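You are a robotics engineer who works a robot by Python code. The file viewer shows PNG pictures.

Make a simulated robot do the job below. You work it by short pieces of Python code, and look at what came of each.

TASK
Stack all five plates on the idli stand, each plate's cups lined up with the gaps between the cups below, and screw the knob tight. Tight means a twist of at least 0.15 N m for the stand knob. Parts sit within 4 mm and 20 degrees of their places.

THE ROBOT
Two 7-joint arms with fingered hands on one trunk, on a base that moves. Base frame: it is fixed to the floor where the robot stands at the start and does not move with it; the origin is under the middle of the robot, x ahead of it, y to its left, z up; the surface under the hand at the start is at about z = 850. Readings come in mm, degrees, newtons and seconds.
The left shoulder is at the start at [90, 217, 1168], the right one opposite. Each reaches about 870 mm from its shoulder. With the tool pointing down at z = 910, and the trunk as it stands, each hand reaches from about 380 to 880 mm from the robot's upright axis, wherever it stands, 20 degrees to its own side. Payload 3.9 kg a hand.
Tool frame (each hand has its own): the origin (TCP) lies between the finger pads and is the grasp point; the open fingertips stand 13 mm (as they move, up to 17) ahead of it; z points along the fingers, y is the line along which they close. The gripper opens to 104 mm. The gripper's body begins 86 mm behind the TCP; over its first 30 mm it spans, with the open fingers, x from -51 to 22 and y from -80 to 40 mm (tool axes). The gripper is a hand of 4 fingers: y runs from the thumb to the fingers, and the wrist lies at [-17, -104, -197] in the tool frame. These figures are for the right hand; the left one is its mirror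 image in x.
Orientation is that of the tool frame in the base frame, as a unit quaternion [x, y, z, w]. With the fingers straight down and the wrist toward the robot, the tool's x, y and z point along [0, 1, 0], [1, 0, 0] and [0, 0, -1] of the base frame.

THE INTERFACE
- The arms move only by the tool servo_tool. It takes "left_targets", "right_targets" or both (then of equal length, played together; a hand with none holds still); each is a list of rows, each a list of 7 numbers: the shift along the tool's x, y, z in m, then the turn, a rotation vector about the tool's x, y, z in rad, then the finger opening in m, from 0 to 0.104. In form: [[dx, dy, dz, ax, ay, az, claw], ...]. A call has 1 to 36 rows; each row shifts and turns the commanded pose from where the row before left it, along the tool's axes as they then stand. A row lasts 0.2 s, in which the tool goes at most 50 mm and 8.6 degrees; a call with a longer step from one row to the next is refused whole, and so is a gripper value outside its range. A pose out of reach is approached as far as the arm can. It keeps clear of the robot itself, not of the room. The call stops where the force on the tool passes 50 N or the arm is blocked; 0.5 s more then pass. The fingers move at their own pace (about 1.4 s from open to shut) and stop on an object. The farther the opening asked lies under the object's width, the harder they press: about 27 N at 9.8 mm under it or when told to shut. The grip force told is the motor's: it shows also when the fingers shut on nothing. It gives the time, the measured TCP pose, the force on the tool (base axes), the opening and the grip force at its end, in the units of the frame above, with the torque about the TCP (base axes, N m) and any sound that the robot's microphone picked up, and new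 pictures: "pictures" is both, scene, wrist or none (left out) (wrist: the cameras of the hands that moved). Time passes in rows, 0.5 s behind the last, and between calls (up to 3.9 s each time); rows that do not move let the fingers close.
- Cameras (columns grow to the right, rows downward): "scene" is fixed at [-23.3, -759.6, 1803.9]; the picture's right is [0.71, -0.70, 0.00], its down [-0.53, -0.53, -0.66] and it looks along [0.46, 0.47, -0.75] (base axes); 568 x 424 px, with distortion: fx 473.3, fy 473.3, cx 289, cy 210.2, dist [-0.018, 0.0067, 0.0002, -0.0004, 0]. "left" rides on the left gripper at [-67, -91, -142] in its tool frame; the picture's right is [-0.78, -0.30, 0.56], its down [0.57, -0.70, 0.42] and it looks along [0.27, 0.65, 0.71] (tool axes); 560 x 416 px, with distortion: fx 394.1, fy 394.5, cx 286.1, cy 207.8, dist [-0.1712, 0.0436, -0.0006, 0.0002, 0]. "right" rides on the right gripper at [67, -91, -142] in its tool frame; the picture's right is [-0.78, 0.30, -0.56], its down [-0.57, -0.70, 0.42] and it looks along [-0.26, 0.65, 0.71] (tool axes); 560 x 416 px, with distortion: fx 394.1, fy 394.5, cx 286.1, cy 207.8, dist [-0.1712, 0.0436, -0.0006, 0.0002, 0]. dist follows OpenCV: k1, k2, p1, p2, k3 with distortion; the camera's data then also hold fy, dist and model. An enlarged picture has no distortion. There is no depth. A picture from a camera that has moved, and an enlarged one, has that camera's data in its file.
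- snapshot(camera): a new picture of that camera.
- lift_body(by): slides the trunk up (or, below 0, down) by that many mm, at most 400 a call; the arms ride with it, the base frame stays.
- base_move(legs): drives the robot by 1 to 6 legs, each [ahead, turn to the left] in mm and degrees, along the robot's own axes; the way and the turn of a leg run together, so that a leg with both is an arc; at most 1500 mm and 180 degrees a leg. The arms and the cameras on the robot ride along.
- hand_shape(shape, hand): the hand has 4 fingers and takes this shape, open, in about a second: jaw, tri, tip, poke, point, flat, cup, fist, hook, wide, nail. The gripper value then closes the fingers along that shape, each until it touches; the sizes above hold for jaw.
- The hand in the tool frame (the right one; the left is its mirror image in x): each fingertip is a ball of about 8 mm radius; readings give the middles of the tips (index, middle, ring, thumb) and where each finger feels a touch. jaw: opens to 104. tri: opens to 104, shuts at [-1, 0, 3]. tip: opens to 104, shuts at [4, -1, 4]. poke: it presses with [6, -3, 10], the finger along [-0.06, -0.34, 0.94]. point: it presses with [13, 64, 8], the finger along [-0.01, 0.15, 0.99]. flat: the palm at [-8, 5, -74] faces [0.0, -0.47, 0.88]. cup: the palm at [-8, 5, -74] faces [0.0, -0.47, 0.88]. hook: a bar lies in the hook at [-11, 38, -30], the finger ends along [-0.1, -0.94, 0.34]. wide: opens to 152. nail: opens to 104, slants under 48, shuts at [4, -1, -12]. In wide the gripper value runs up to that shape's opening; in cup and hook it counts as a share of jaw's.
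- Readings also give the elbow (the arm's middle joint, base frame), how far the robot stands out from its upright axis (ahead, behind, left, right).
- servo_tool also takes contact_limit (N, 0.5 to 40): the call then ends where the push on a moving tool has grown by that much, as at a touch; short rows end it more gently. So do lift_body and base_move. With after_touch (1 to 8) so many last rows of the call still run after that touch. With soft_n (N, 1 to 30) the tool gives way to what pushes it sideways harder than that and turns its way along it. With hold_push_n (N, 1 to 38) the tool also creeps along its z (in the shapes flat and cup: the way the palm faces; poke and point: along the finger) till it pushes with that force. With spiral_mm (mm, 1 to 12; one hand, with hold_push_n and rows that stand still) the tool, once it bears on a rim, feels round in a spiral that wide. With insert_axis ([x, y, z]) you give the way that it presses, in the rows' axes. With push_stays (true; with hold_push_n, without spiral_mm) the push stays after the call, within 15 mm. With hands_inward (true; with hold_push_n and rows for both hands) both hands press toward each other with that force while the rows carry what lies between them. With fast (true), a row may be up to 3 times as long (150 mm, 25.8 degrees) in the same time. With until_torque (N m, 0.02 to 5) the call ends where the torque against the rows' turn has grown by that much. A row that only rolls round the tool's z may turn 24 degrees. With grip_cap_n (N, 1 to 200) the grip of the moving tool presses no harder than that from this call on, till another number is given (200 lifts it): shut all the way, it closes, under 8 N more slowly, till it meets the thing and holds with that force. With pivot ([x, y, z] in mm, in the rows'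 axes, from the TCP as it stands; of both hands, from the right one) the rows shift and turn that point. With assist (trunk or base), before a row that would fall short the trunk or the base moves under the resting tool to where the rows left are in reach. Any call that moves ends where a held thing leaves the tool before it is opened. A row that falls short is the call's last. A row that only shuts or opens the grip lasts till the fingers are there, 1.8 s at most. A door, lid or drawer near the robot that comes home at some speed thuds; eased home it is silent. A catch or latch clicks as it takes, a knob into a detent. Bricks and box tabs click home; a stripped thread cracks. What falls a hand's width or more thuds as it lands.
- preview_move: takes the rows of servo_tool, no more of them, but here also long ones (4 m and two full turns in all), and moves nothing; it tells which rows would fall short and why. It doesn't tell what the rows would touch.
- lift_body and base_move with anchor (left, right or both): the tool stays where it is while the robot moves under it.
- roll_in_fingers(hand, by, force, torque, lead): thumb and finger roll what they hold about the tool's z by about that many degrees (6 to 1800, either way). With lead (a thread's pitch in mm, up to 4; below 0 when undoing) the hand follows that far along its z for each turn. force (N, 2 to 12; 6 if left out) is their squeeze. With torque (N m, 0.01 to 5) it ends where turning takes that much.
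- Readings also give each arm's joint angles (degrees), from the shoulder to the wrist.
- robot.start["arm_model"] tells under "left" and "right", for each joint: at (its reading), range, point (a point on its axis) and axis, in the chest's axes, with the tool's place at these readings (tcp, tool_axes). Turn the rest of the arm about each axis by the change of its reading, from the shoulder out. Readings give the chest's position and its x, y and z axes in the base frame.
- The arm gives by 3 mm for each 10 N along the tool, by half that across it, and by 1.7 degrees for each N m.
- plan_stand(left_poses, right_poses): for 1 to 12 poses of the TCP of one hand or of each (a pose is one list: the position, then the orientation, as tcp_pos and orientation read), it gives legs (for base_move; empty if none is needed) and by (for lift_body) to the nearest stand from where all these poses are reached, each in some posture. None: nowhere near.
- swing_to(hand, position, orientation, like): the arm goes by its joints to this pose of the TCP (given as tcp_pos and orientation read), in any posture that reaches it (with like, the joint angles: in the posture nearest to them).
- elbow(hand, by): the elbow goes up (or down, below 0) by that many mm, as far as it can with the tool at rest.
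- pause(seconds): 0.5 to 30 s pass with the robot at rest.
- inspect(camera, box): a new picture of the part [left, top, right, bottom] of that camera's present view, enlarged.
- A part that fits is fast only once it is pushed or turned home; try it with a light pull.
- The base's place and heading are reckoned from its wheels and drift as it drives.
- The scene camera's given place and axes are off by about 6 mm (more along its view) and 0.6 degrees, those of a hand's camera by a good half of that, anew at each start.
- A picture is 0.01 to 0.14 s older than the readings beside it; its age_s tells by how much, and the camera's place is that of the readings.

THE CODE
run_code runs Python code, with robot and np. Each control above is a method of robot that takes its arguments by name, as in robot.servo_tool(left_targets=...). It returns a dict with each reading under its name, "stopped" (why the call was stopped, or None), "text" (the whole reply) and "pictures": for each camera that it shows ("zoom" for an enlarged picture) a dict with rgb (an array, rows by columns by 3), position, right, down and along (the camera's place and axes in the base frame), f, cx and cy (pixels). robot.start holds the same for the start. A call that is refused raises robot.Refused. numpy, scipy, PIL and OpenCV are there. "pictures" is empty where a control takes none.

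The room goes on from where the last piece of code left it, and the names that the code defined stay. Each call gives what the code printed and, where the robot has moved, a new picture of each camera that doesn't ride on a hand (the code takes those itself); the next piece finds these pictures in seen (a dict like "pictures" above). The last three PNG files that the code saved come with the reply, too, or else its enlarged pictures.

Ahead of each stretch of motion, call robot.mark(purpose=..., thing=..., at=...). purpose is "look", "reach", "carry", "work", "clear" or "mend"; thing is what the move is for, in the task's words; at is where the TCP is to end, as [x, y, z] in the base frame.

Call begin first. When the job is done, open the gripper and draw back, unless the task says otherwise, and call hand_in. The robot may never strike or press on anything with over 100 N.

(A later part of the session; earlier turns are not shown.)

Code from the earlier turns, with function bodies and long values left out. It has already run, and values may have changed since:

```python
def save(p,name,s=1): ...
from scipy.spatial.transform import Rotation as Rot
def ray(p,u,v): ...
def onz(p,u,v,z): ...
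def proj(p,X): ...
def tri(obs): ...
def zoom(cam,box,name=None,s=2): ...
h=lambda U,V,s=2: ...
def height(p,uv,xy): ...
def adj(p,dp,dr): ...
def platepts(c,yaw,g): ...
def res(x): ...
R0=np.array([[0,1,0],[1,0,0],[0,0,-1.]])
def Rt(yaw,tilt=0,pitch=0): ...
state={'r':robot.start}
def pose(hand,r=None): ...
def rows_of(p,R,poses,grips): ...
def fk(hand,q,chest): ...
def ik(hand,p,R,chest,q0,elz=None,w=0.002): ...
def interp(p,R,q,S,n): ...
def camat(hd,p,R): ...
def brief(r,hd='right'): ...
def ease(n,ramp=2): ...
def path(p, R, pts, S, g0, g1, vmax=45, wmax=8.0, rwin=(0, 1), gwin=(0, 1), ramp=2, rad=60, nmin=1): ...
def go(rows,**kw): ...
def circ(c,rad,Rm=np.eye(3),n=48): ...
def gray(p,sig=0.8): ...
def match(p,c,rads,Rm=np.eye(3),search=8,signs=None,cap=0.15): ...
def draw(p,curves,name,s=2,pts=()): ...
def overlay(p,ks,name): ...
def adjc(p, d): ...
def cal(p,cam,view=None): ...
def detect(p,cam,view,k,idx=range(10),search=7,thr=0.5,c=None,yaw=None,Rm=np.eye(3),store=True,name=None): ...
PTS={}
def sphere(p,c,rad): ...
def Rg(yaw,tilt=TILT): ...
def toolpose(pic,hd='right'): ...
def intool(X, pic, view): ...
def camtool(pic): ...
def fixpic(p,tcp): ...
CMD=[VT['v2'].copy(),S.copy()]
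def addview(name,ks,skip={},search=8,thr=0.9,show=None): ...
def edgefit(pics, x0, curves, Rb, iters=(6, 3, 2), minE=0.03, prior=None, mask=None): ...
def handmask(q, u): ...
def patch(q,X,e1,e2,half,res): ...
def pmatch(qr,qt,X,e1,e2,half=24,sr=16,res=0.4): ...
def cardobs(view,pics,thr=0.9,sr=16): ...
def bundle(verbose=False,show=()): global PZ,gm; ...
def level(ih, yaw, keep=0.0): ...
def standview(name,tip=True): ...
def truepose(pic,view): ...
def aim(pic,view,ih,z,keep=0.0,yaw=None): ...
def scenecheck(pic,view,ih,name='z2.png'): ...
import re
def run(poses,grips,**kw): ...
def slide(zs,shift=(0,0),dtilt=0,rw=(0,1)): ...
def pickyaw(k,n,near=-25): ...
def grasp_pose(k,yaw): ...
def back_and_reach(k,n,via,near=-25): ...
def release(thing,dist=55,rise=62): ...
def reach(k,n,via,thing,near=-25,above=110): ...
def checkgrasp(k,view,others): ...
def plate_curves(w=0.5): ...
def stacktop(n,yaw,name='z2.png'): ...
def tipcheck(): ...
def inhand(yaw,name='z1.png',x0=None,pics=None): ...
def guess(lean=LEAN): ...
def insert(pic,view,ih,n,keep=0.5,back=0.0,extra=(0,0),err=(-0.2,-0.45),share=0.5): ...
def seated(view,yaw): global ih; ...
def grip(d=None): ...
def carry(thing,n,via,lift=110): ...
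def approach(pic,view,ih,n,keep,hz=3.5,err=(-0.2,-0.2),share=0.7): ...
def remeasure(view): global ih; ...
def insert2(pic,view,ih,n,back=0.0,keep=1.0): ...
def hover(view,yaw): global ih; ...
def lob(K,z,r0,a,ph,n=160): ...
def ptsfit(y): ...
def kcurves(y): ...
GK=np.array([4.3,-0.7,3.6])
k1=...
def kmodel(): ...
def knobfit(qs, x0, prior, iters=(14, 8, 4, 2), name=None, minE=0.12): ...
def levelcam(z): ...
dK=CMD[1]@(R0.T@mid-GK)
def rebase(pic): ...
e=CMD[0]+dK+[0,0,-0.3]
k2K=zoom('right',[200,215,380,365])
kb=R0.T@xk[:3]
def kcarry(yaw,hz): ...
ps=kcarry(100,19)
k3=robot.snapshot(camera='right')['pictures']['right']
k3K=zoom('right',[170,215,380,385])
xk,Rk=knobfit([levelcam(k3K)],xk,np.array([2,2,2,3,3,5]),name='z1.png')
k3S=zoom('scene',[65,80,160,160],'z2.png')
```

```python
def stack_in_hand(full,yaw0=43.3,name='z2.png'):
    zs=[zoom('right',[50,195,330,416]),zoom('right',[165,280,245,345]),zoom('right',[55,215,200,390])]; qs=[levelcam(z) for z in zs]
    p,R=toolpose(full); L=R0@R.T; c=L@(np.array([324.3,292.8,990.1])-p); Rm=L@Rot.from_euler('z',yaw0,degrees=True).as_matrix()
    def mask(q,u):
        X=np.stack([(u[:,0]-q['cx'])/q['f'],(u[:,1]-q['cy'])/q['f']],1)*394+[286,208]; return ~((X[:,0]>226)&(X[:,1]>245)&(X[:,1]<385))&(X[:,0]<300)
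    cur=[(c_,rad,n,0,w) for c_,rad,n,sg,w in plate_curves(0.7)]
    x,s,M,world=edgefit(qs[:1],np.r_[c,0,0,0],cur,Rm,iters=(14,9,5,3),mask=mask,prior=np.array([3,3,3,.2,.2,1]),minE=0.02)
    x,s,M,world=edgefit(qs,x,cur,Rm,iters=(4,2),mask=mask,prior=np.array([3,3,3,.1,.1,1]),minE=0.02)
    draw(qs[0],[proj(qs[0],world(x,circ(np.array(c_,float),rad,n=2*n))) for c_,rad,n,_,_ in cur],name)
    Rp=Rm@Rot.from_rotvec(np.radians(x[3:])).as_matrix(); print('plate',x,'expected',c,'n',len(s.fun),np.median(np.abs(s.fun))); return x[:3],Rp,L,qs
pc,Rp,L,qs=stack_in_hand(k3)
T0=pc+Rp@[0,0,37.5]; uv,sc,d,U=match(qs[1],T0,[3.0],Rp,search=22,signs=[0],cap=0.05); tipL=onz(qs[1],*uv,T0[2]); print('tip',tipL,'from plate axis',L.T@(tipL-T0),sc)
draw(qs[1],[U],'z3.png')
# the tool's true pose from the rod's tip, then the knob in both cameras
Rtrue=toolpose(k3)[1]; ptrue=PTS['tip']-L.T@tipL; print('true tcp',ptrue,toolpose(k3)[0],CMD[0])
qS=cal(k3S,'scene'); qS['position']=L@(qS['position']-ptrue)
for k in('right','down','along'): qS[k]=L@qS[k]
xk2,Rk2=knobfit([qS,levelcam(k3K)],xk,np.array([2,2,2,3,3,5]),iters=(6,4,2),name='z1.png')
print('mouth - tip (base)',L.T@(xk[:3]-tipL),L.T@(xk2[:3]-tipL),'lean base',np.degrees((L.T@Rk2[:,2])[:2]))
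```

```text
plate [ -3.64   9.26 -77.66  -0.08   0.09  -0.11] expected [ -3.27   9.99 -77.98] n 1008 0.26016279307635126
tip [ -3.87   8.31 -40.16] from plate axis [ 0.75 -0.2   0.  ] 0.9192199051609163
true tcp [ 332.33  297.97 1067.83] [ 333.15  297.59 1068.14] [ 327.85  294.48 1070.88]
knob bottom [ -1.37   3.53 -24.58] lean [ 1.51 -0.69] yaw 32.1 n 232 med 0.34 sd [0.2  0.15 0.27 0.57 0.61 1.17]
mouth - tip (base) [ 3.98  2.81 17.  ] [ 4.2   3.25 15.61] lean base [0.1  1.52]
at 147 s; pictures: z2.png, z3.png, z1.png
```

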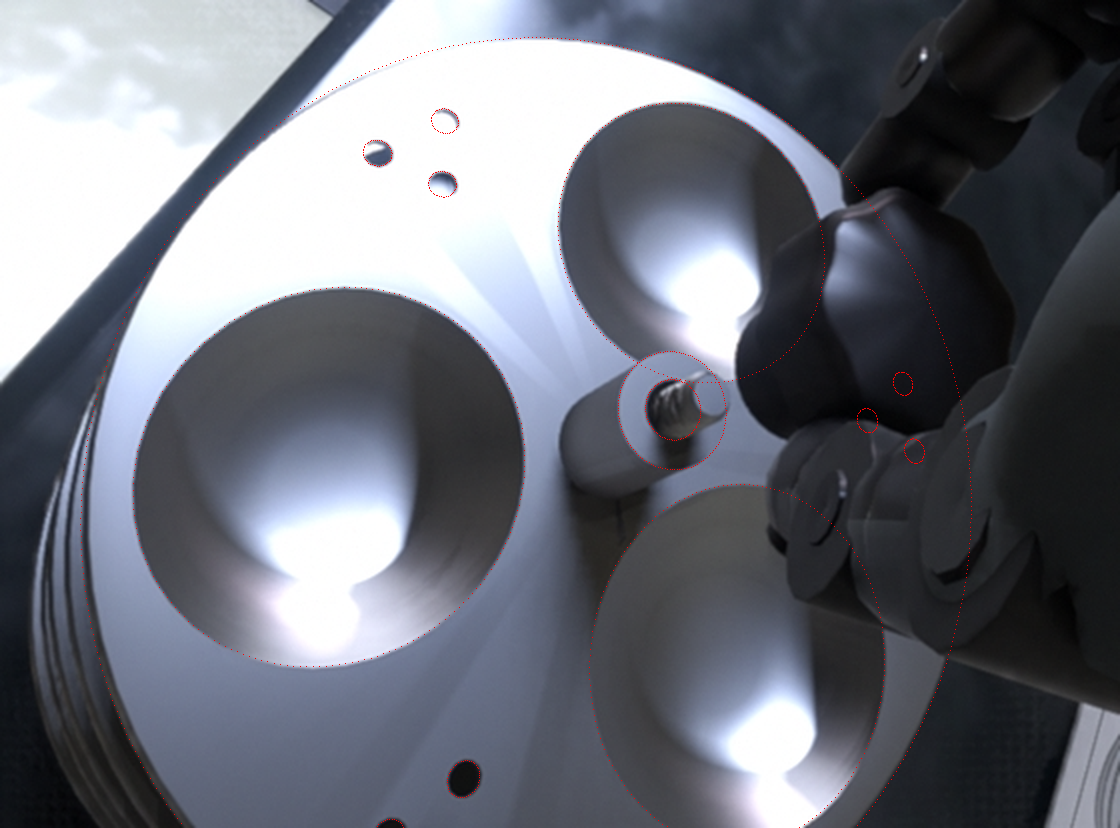

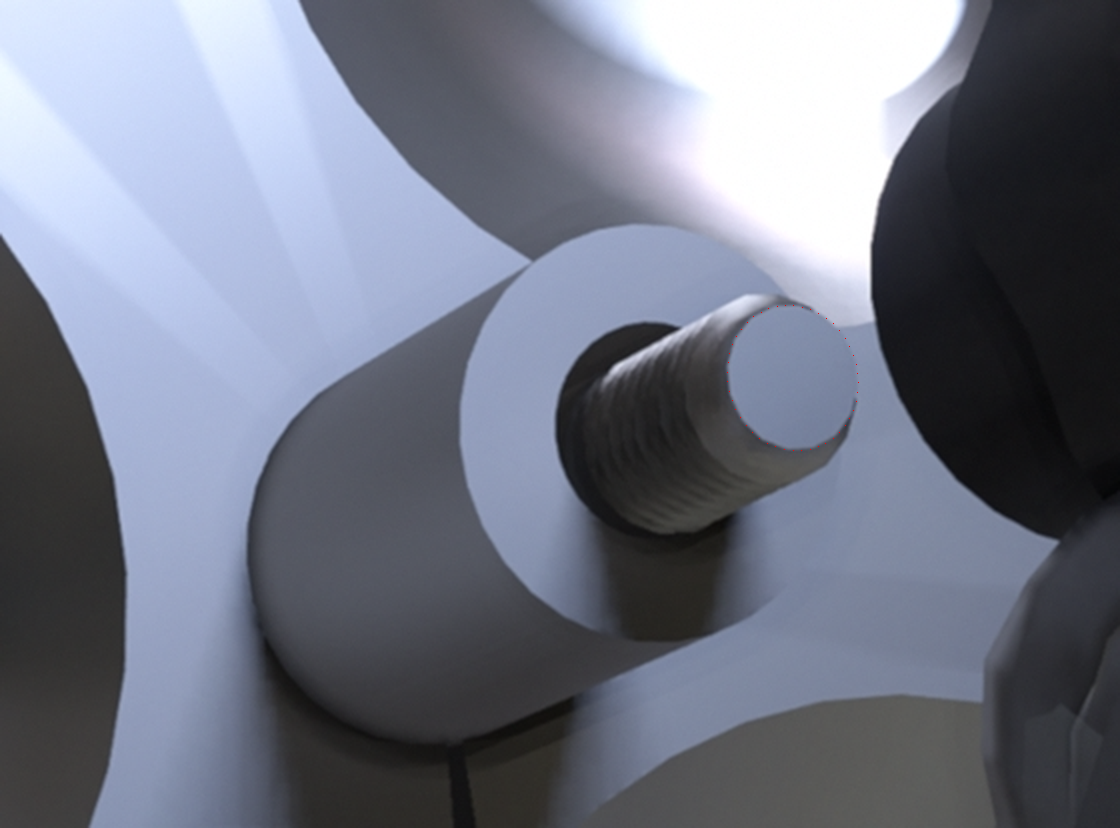

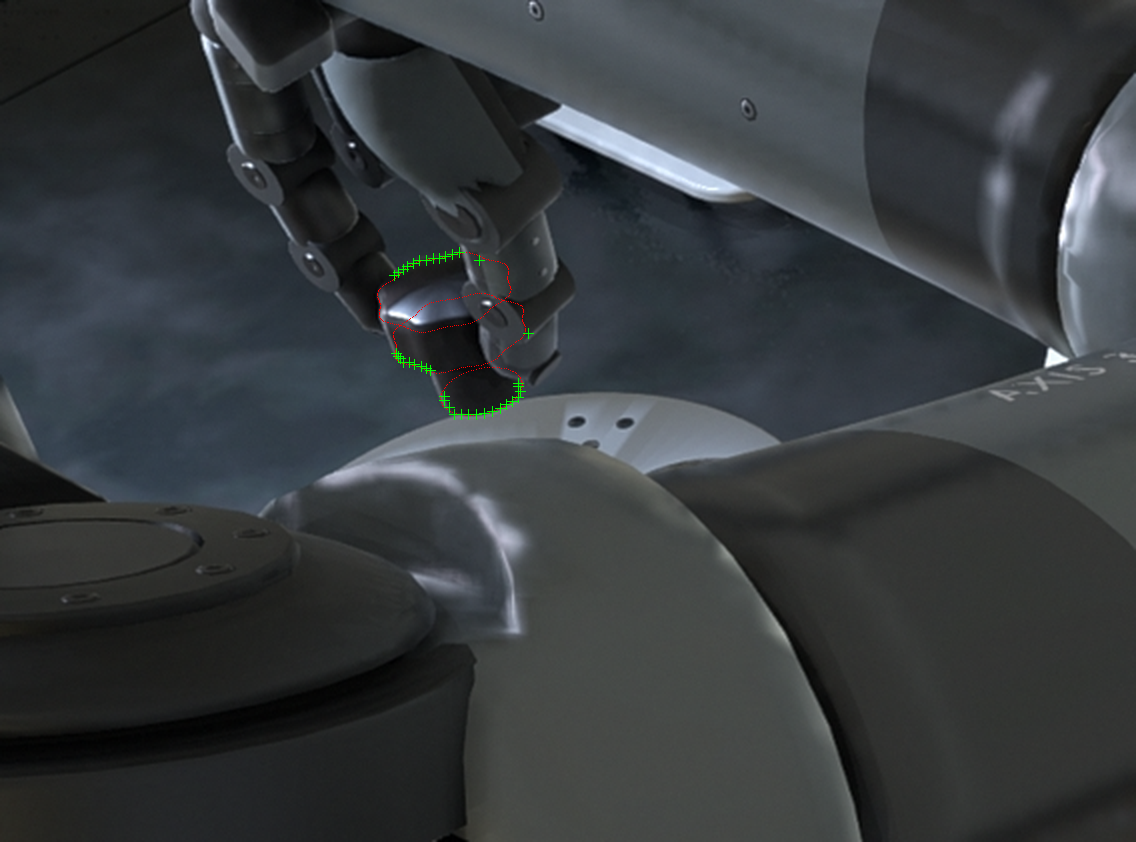

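```python
CMD[0]=ptrue.copy(); CMD[1]=Rtrue.copy(); rodL=tipL-pc
d=np.array([-4.15,-3.1,-12.5]); r=run([(CMD[0]+d*np.array([a,a,b]),CMD[1]) for a,b in((0.4,0.2),(0.85,0.55),(1,0.85),(1,1),(1,1))],[0]*5)
def knobview(name='z1.png'):
    global xk2,Rk2,ptrue,Rtrue
    k=robot.snapshot(camera='right')['pictures']['right']; kK=zoom('right',[170,215,380,385]); kS=zoom('scene',[65,80,160,160])
    pc,Rp,L,qs=stack_in_hand(k); tip=pc+Rp@[0,0,37.5]+L@[0.75,-0.2,0]; Rtrue=toolpose(k)[1]; ptrue=PTS['tip']-L.T@tip
    qS=cal(kS,'scene'); qS['position']=L@(qS['position']-ptrue)
    for a in('right','down','along'): qS[a]=L@qS[a]
    xk2,Rk2=knobfit([levelcam(kK),qS],xk2,np.array([2,2,2,3,3,5]),iters=(10,6,4,2),name=name); save(kS,'z3.png',2)
    off=L.T@(xk2[:3]-tip); print('true tcp',ptrue,'true-cmd',ptrue-CMD[0],'mouth - tip (base)',off,'lean base',np.degrees((L.T@Rk2[:,2])[:2])); return off
off=knobview()
```

```text
t 148.6 stop None tcp [ 327.2  292.6 1055. ] G [ 327.98  293.45 1050.9 ] F [0.1, 0.2, 0.2] M [0.02, 0.02, 0.0] w 29.3 gf 3.4 elbow [352.3, -162.5, 1253.7] q [70.7, 5.3, -77.7, 97.0, 65.1, -54.2, 4.6] chest z 1347.7
   tips [[8.7, 19.9, 4.3], [-10.9, -2.8, -53.6], [-29.8, -5.1, -61.7], [0.9, -22.7, 1.8]] {'right_touch': [[5.4, 14.9, 3.6], None, None, [1.4, -16.0, 2.8]], "right joints allow a turn about the tool's z of": [80.0, -60.0]}
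   cmd [ 328.18  294.87 1055.33] read-cmd [-0.98 -2.27 -0.33] rot [0.05 0.11 0.07]
plate [  0.04   4.18 -63.91  -0.1    0.15  -0.08] expected [  0.89   3.6  -63.92] n 779 0.24748376350830828
knob bottom [ -1.48   3.6  -24.35] lean [ 1.33 -1.05] yaw 31.4 n 190 med 0.42 sd [0.33 0.19 0.39 0.52 0.9  1.16]
true tcp [ 328.02  293.6  1054.06] true-cmd [-0.16 -1.27 -1.27] mouth - tip (base) [-0.16 -1.29  2.07] lean base [0.5  1.51]
at 149 s; pictures: scene, z2.png, z1.png, z3.png
```

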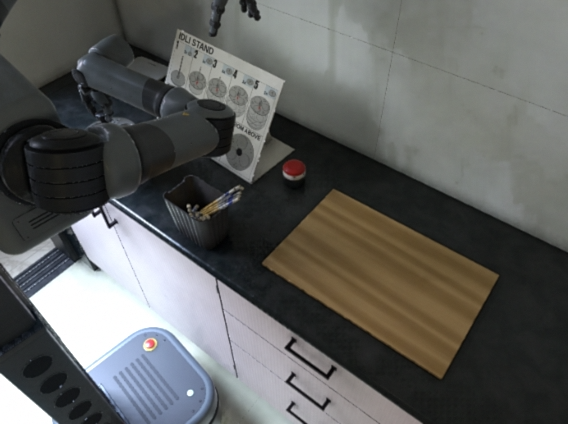

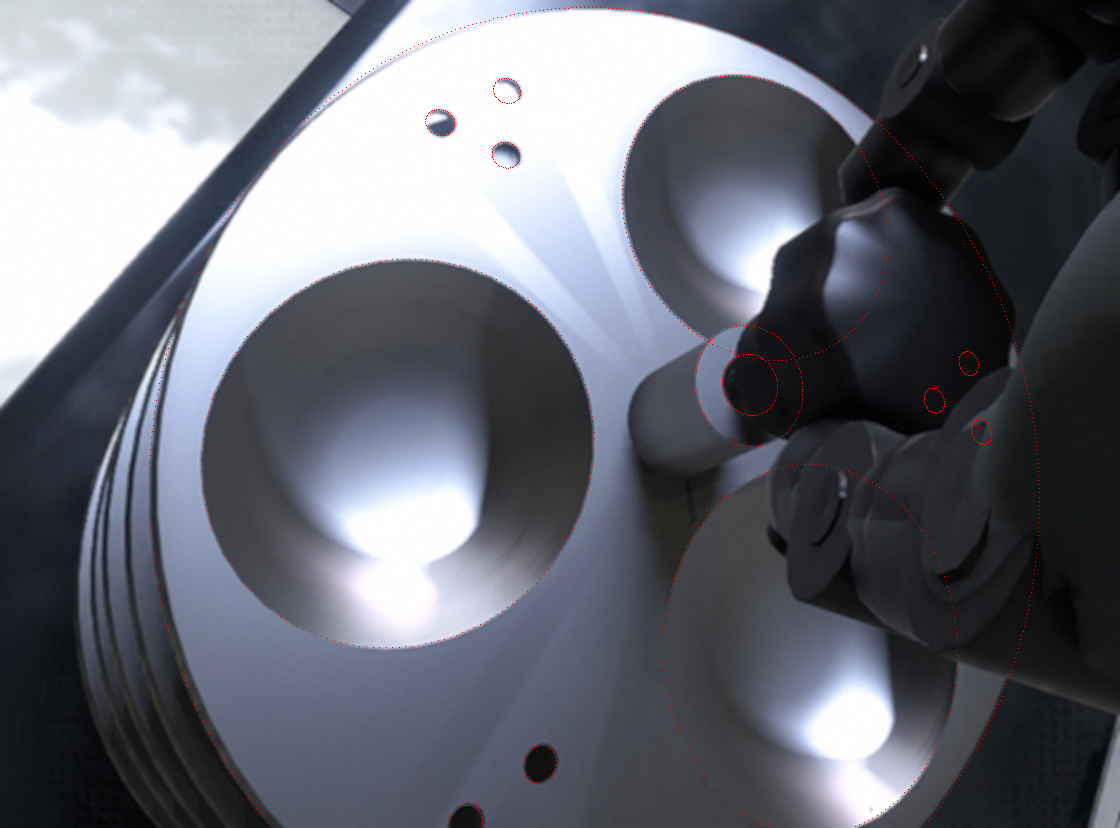

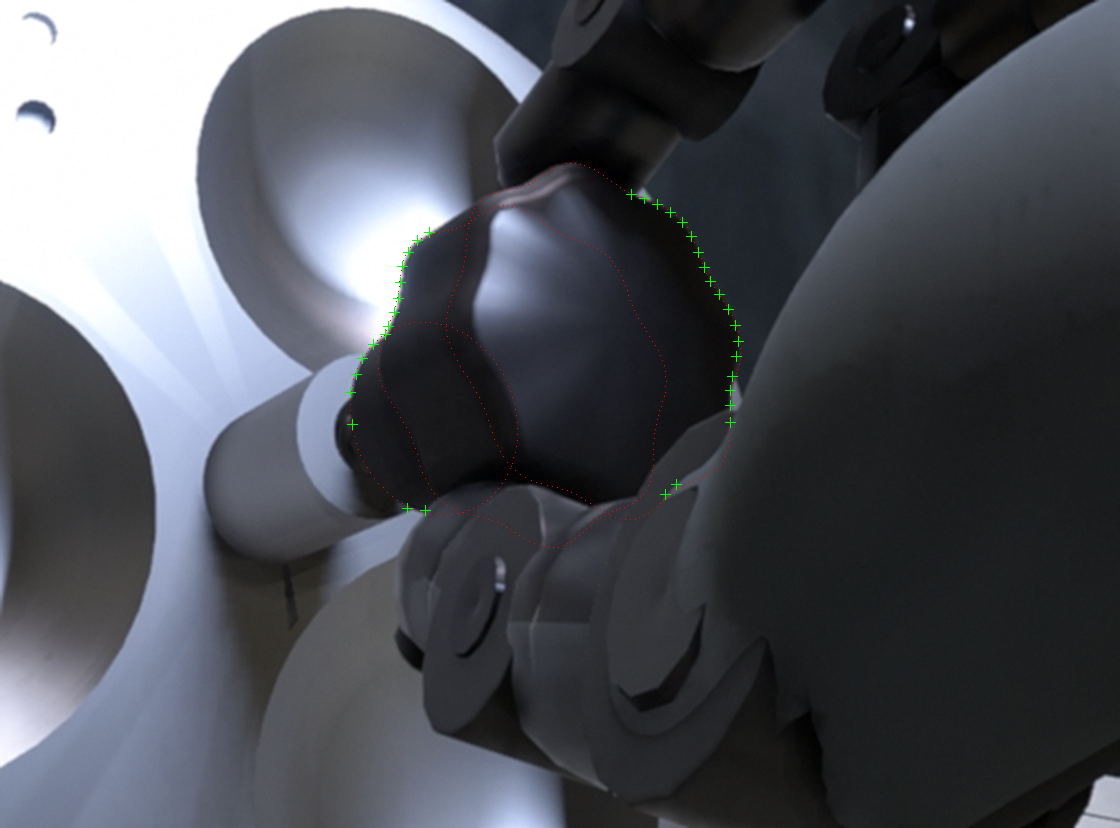

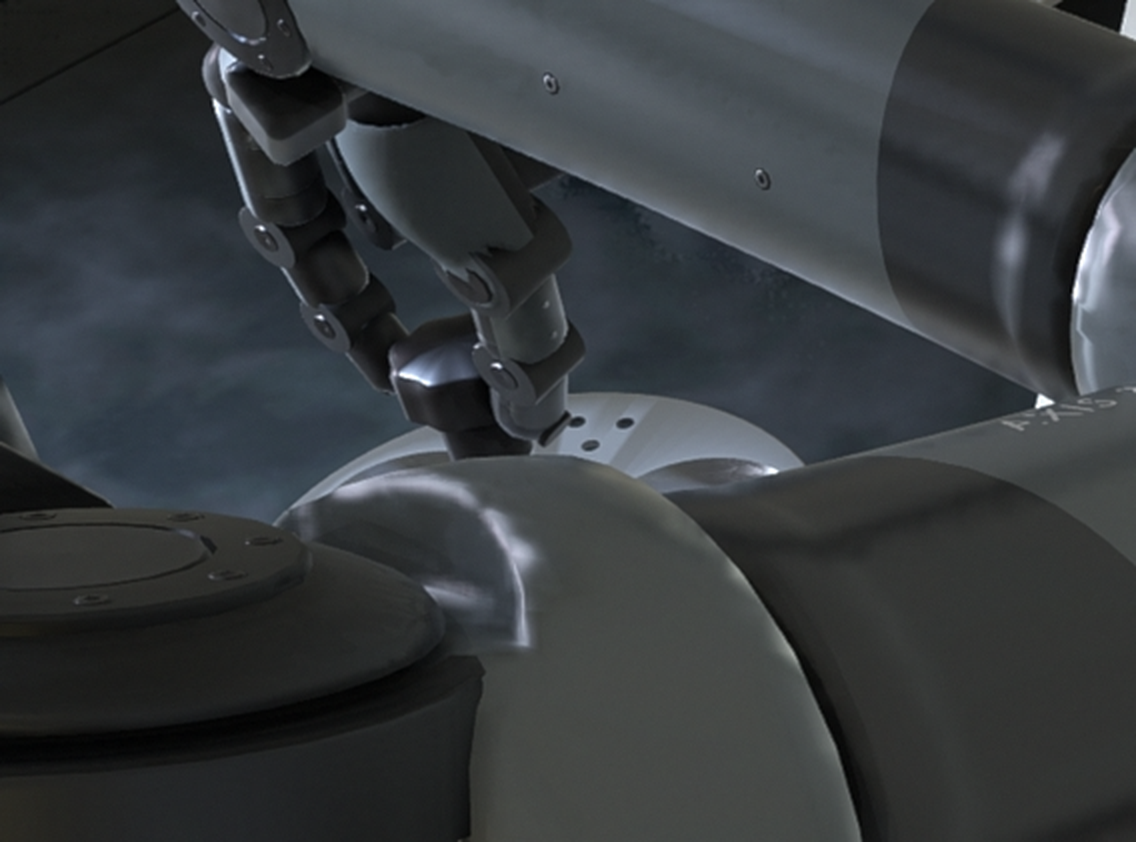

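```python
p0=CMD[0]+[0.15,1.15,0]
ps=[(p0-[0,0,z],CMD[1]) for z in (0.2,1,2,3,4,5,6,7,8,9.5,11,12.5)]
r=run(ps,[0]*len(ps),contact_limit=2); off=knobview()
```

```text
t 151.7 stop stopped in row 12 (right hand): the force on the tool changed by as much as was asked; the commanded pose now lies on the row's line, as far along as the tool got tcp [ 326.7  293.9 1043.3] G [ 327.48  294.75 1039.2 ] F [-0.8, -0.2, -0.9] M [0.01, 0.01, 0.0] w 29.3 gf 4.0 elbow [351.8, -159.0, 1252.4] q [70.4, 4.9, -79.1, 95.9, 64.8, -52.7, 4.4] chest z 1348.3
   tips [[8.7, 19.9, 4.3], [-10.6, -2.5, -52.9], [-30.0, -4.8, -60.5], [-0.1, -22.8, 2.4]] {'right_touch': [[5.6, 13.2, 3.6], None, None, [1.0, -16.1, 2.9]], "right joints allow a turn about the tool's z of": [80.0, -50.0], 'stopped in row 12 (right hand)': "the force on the tool changed by as much as was asked; the commanded pose now lies on the row's line, as far along as the tool got"}
   cmd [ 328.33  296.02 1043.3 ] read-cmd [-1.63 -2.12  0.  ] rot [0.05 0.11 0.07]
plate [ -1.05   4.03 -53.78  -0.14  -0.05  -0.16] expected [  1.09   2.28 -53.89] n 627 0.23636458465961932
knob bottom [ -1.66   3.5  -24.53] lean [ 0.56 -0.58] yaw 31.6 n 187 med 0.30 sd [0.3  0.18 0.34 0.48 0.73 0.96]
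true tcp [ 327.86  294.73 1043.92] true-cmd [-0.47 -1.29  0.62] mouth - tip (base) [-0.2  -0.33 -8.25] lean base [0.16 0.69]
at 152 s; pictures: scene, z2.png, z1.png, z3.png
```

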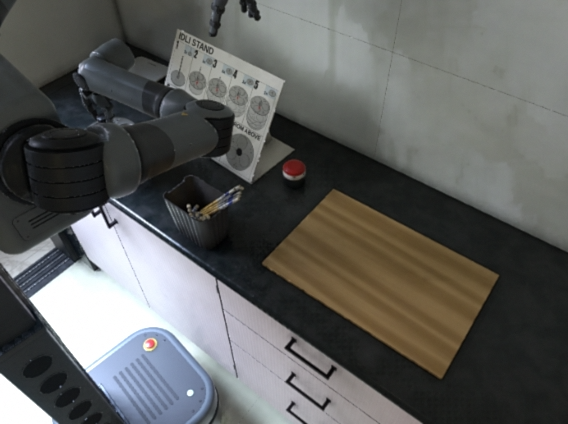

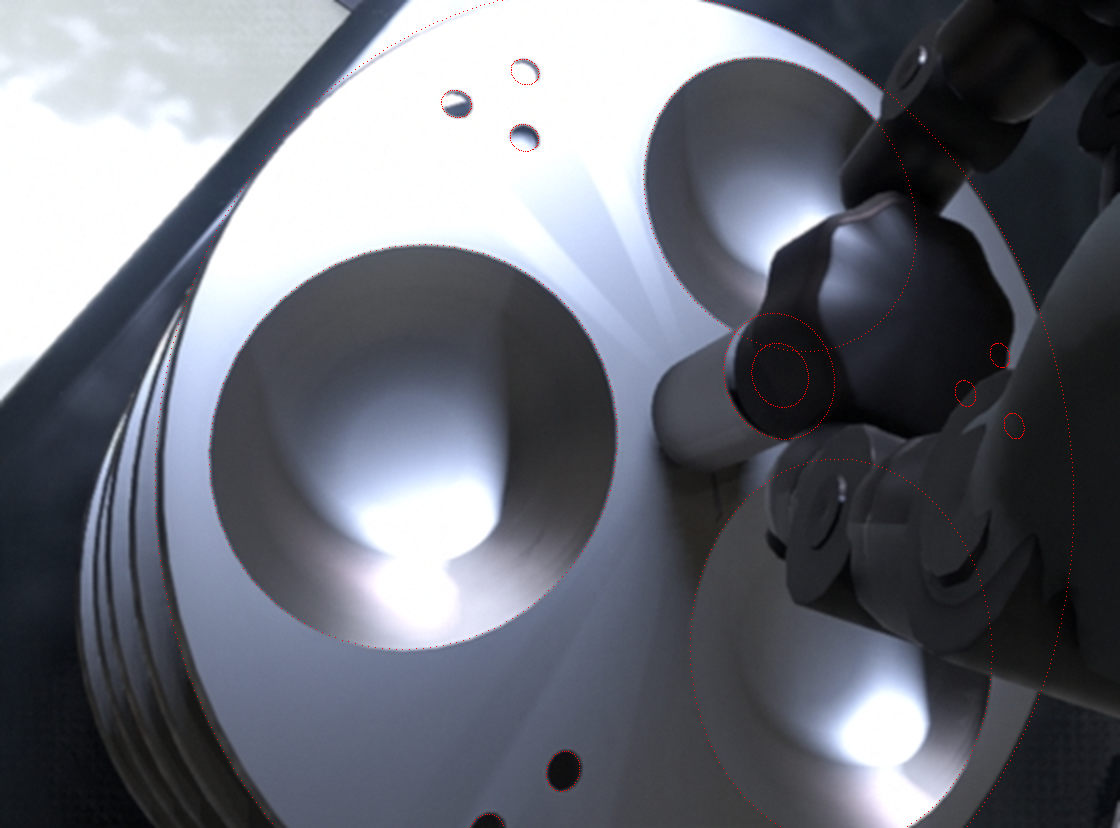

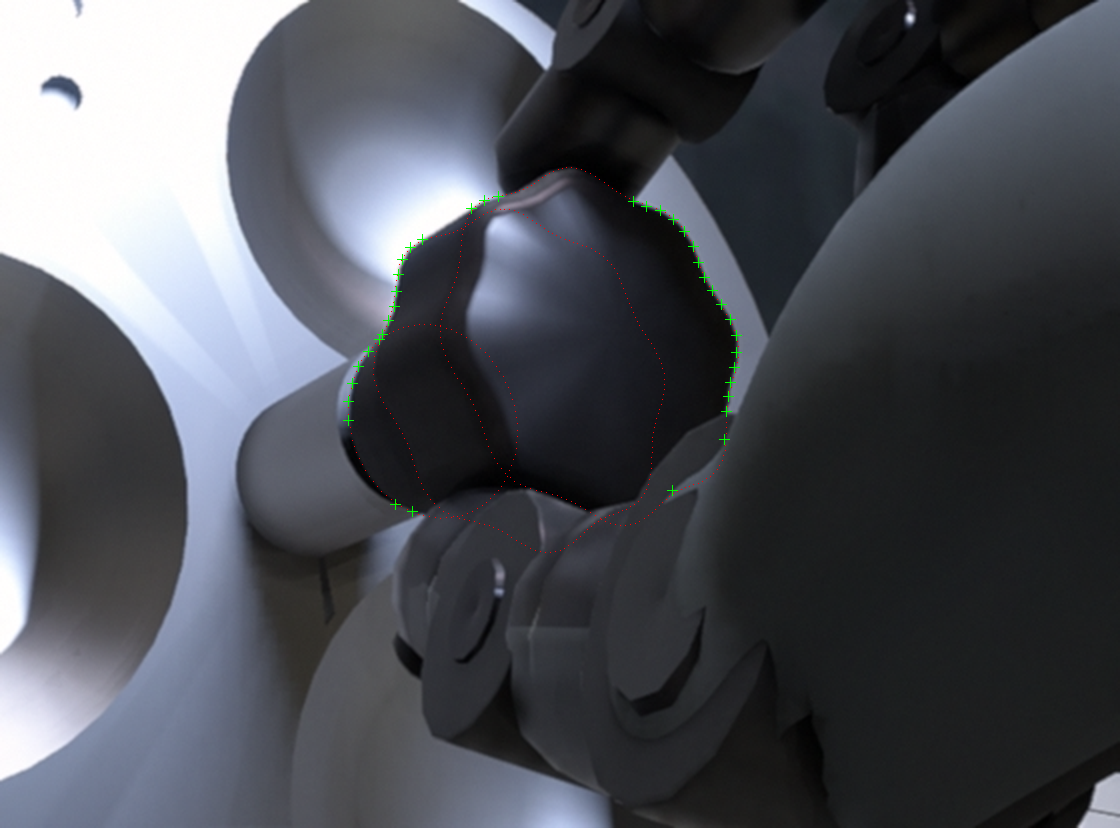

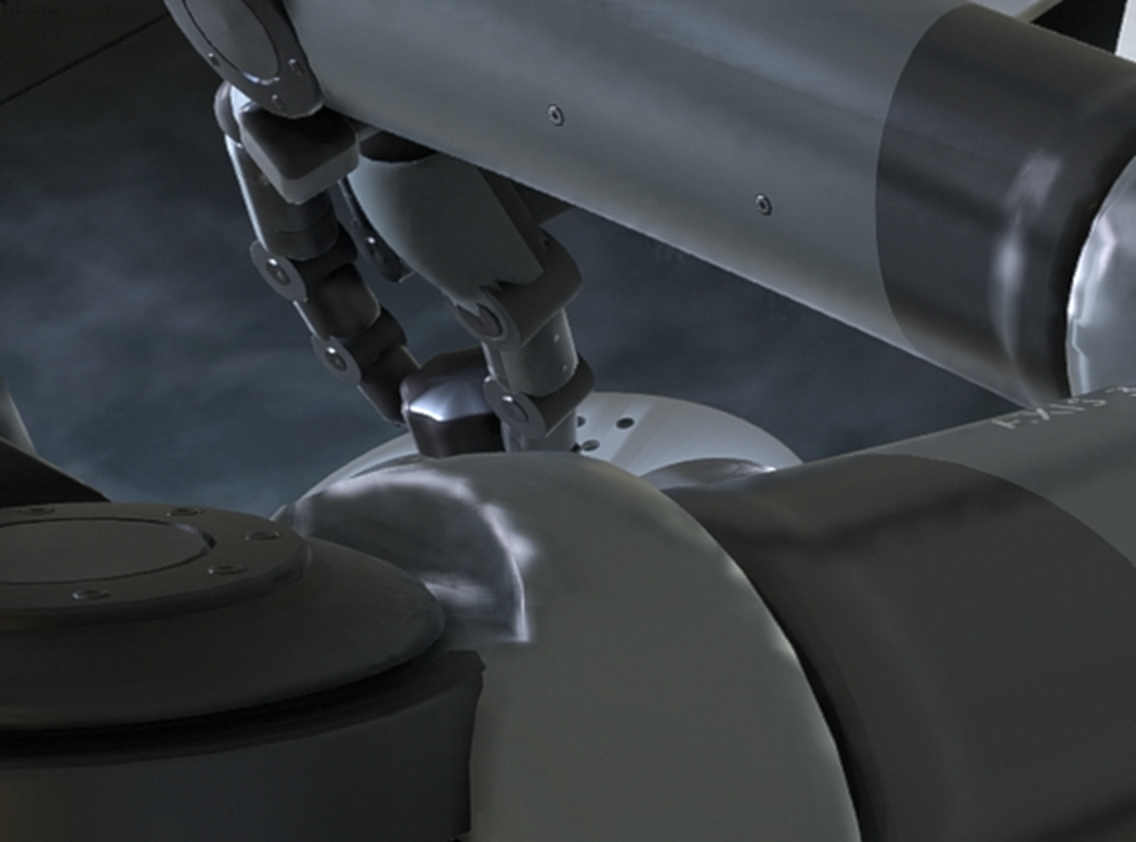

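```python
robot.mark(purpose='work',thing='knob',at=[328,295,1039])
r=robot.roll_in_fingers(hand='right',by=360,force=6,torque=0.1,lead=1.25); state['r']=r; brief(r); print([l for l in r['text'].split('\n') if not l.startswith(('left','right_','chest','trunk','stands','robot'))])
def knobstate(name='z1.png'):
    global xk2,Rk2,ptrue,Rtrue
    k=robot.snapshot(camera='right')['pictures']['right']; kK=zoom('right',[170,215,380,385]); kS=zoom('scene',[65,80,160,160])
    pc,Rp,L,qs=stack_in_hand(k,yaw0=TOPYAW); Rtrue=toolpose(k)[1]; ax=L.T@Rp[:,0]; print('top plate yaw %.1f'%np.degrees(np.arctan2(ax[1],ax[0])))
    c=pc+Rp@[0,0,25+GAP]+L@[0.6,-0.2,0]; best=None
    import io,contextlib
    for y in np.arange(0,45,9):
        with contextlib.redirect_stdout(io.StringIO()) as f: xx,RR=knobfit([levelcam(kK)],np.r_[c,0,0,y],np.array([0.3,0.3,2,0.2,0.2,30]),iters=(12,8,4,2))
        m=re.search(r' n (\d+) med ([\d.]+)',f.getvalue()); sc=float(m.group(2))/int(m.group(1))**2
        if best is None or sc<best[0]: best=(sc,xx)
    xk2,Rk2=knobfit([levelcam(kK)],np.r_[c,0,0,best[1][5]],np.array([0.3,0.3,2,0.2,0.2,30]),iters=(8,4,2),name=name); save(kS,'z3.png',2)
    ax=L.T@Rk2[:,0]; print('gap to hub %.2f'%((xk2[:3]-pc)@Rp[:,2]-25),'knob off plate axis',(L.T@(xk2[:3]-pc))[:2],'knob yaw mod 45: %.1f'%(np.degrees(np.arctan2(ax[1],ax[0]))%45),'head middle in tool',R0.T@(xk2[:3]+[0,0,23.5]))
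TOPYAW=43.3; GAP=3.5; knobstate()
```

```text
t 197.7 stop None tcp [ 326.3  293.7 1044.4] G [ 327.41  293.49 1040.3 ] F [0.3, 0.5, 0.0] M [-0.01, 0.01, 0.0] w 39.3 gf 0.0 elbow [287.2, -126.2, 1163.6] q [51.7, -6.9, -81.1, 96.7, 14.5, -84.8, 67.7] chest z 1348.3
   tips [[8.9, 26.6, 3.6], [-11.1, -2.4, -46.1], [-29.6, -7.0, -54.1], [0.1, -27.5, 2.4]] {'right_mean force': [0.04, -0.06, -0.05], 'fingers rolled': 360.0, 'strokes': 6}
['time: 197.7', 'fingers rolled: 360.0', 'strokes: 6']
plate [ -1.94  -0.15 -53.57   0.12   0.06   0.06] expected [ -3.1   -0.93 -53.98] n 666 0.24190267045155553
top plate yaw 43.4
knob bottom [ -0.55  -0.93 -27.93] lean [ 2.61 -0.38] yaw -17.2 n 156 med 0.54 sd [0.29 0.21 0.48 0.3  0.64 0.93]
gap to hub 0.64 knob off plate axis [ 1.54 -0.02] knob yaw mod 45: 21.8 head middle in tool [-0.93 -0.55  4.43]
at 198 s; pictures: scene, z2.png, z1.png, z3.png
```

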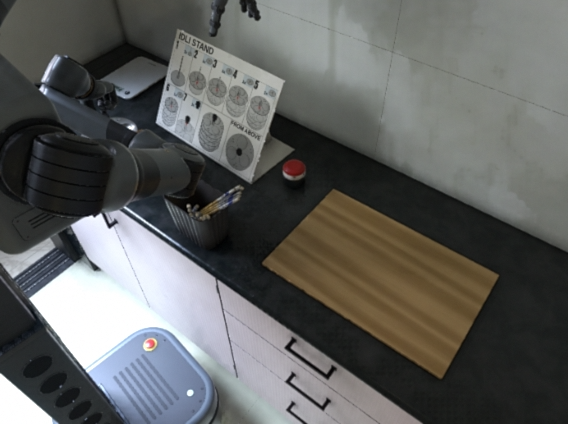

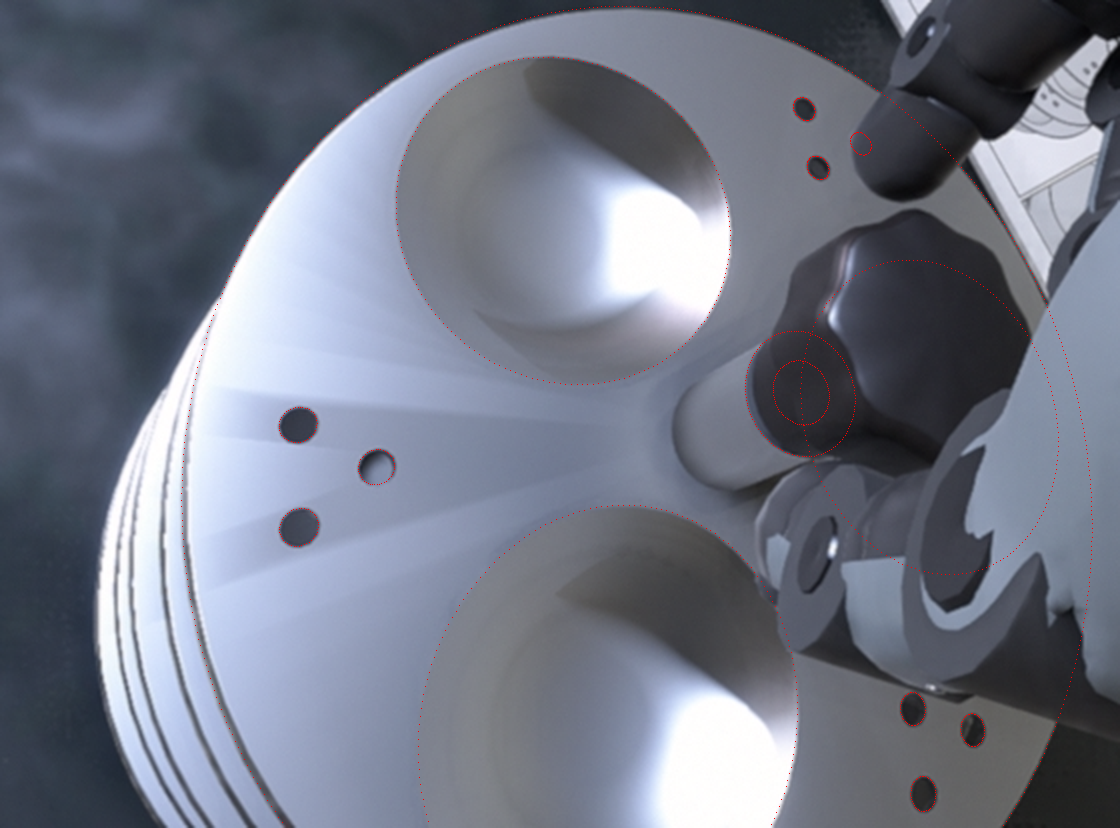

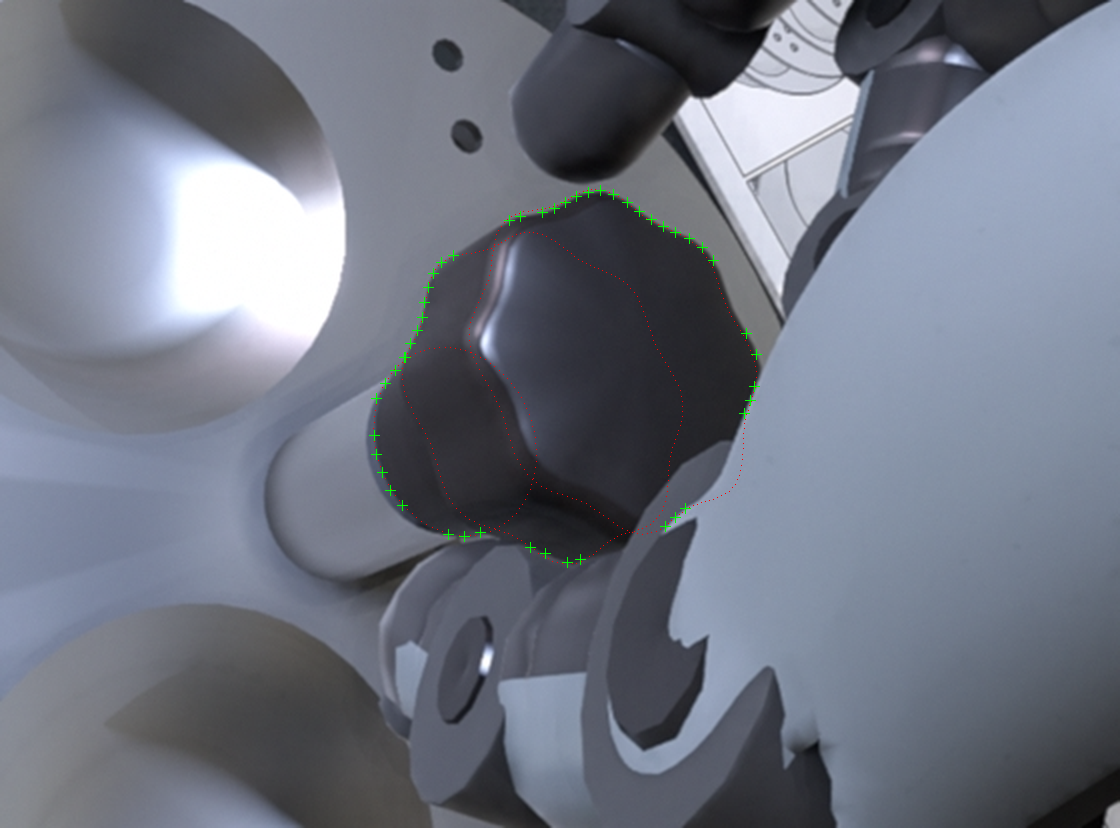

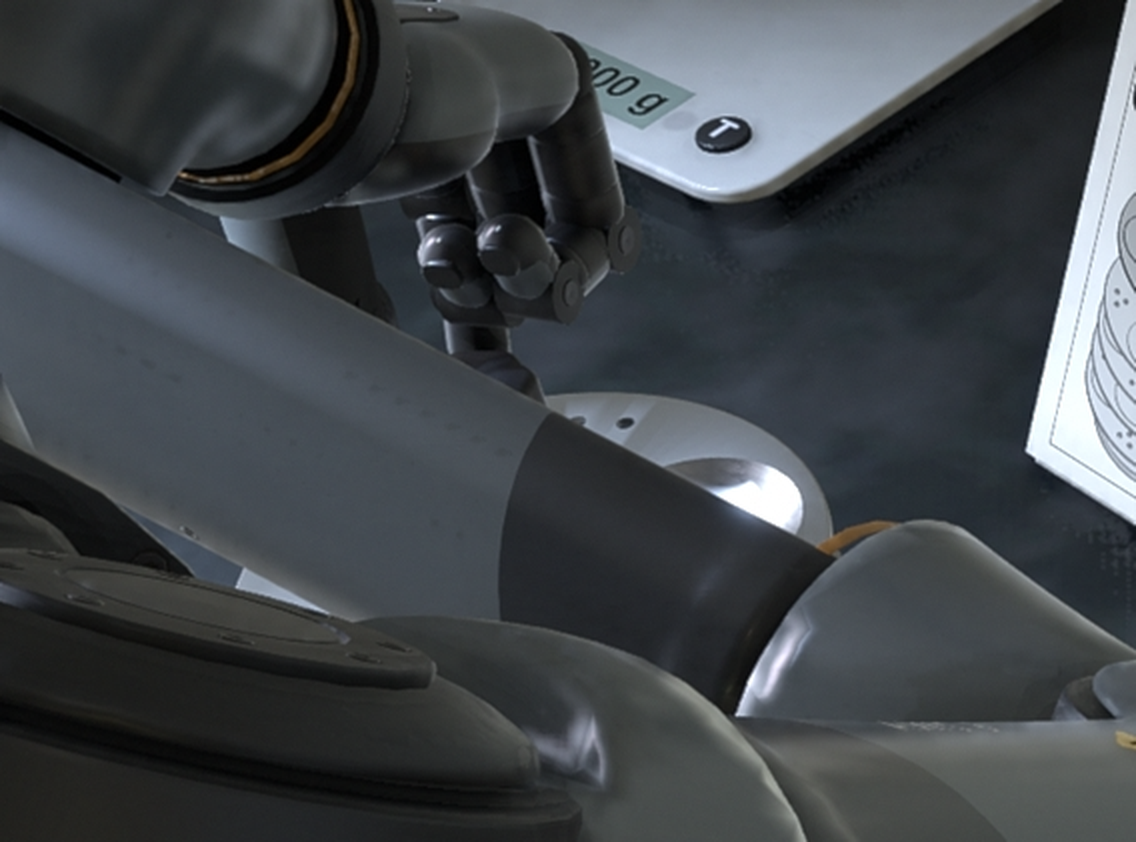

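```python
kz=zoom('right',[215,270,285,340],'z2.png'); kK=zoom('right',[190,225,330,350])
k=robot.snapshot(camera='right')['pictures']['right']; pc,Rp,L,qs=stack_in_hand(k,yaw0=43.3,name='z3.png')
p,R=toolpose(k); print('tcp by plate',np.array([324.3,292.8,990.1])-L.T@pc,p)
for gap0 in (1,3):
    c=pc+Rp@[0,0,25+gap0]+L@[0.6,-0.2,0]
    xx,RR=knobfit([levelcam(kK),levelcam(kz)],np.r_[c,0,0,-17],np.array([0.02,0.02,3,0.01,0.01,30]),iters=(16,10,6,4),name='z1.png'); print('gap',(xx[:3]-pc)[2]-25)
xx,RR=knobfit([levelcam(kK),levelcam(kz)],np.r_[c,0,0,-17],np.array([3,3,3,0.01,0.01,30]),iters=(16,10,6,4)); print('gap',(xx[:3]-pc)[2]-25,L.T@(xx[:3]-pc))
```

```text
plate [ -1.94  -0.15 -53.55   0.14   0.06   0.07] expected [ -3.1   -0.93 -53.98] n 666 0.25019962335879264
tcp by plate [ 325.65  293.54 1043.67] [ 326.06  294.87 1044.11]
knob bottom [ -1.62  -0.19 -25.47] lean [ 0.85 -0.12] yaw -17.1 n 221 med 0.39 sd [0.14 0.1  0.28 0.02 0.26 0.44]
gap 3.084217552566436
knob bottom [ -1.68  -0.14 -25.32] lean [ 0.73 -0.11] yaw -17.2 n 211 med 0.41 sd [0.14 0.1  0.28 0.02 0.27 0.43]
gap 3.2330028807810294
knob bottom [ -1.71  -0.12 -25.27] lean [ 0.72 -0.11] yaw -17.2 n 211 med 0.34 sd [0.14 0.1  0.3  0.02 0.3  0.44]
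gap 3.2844665370137243 [ 0.13 -0.15 28.28]
at 198 s; pictures: z2.png, z3.png, z1.png
```

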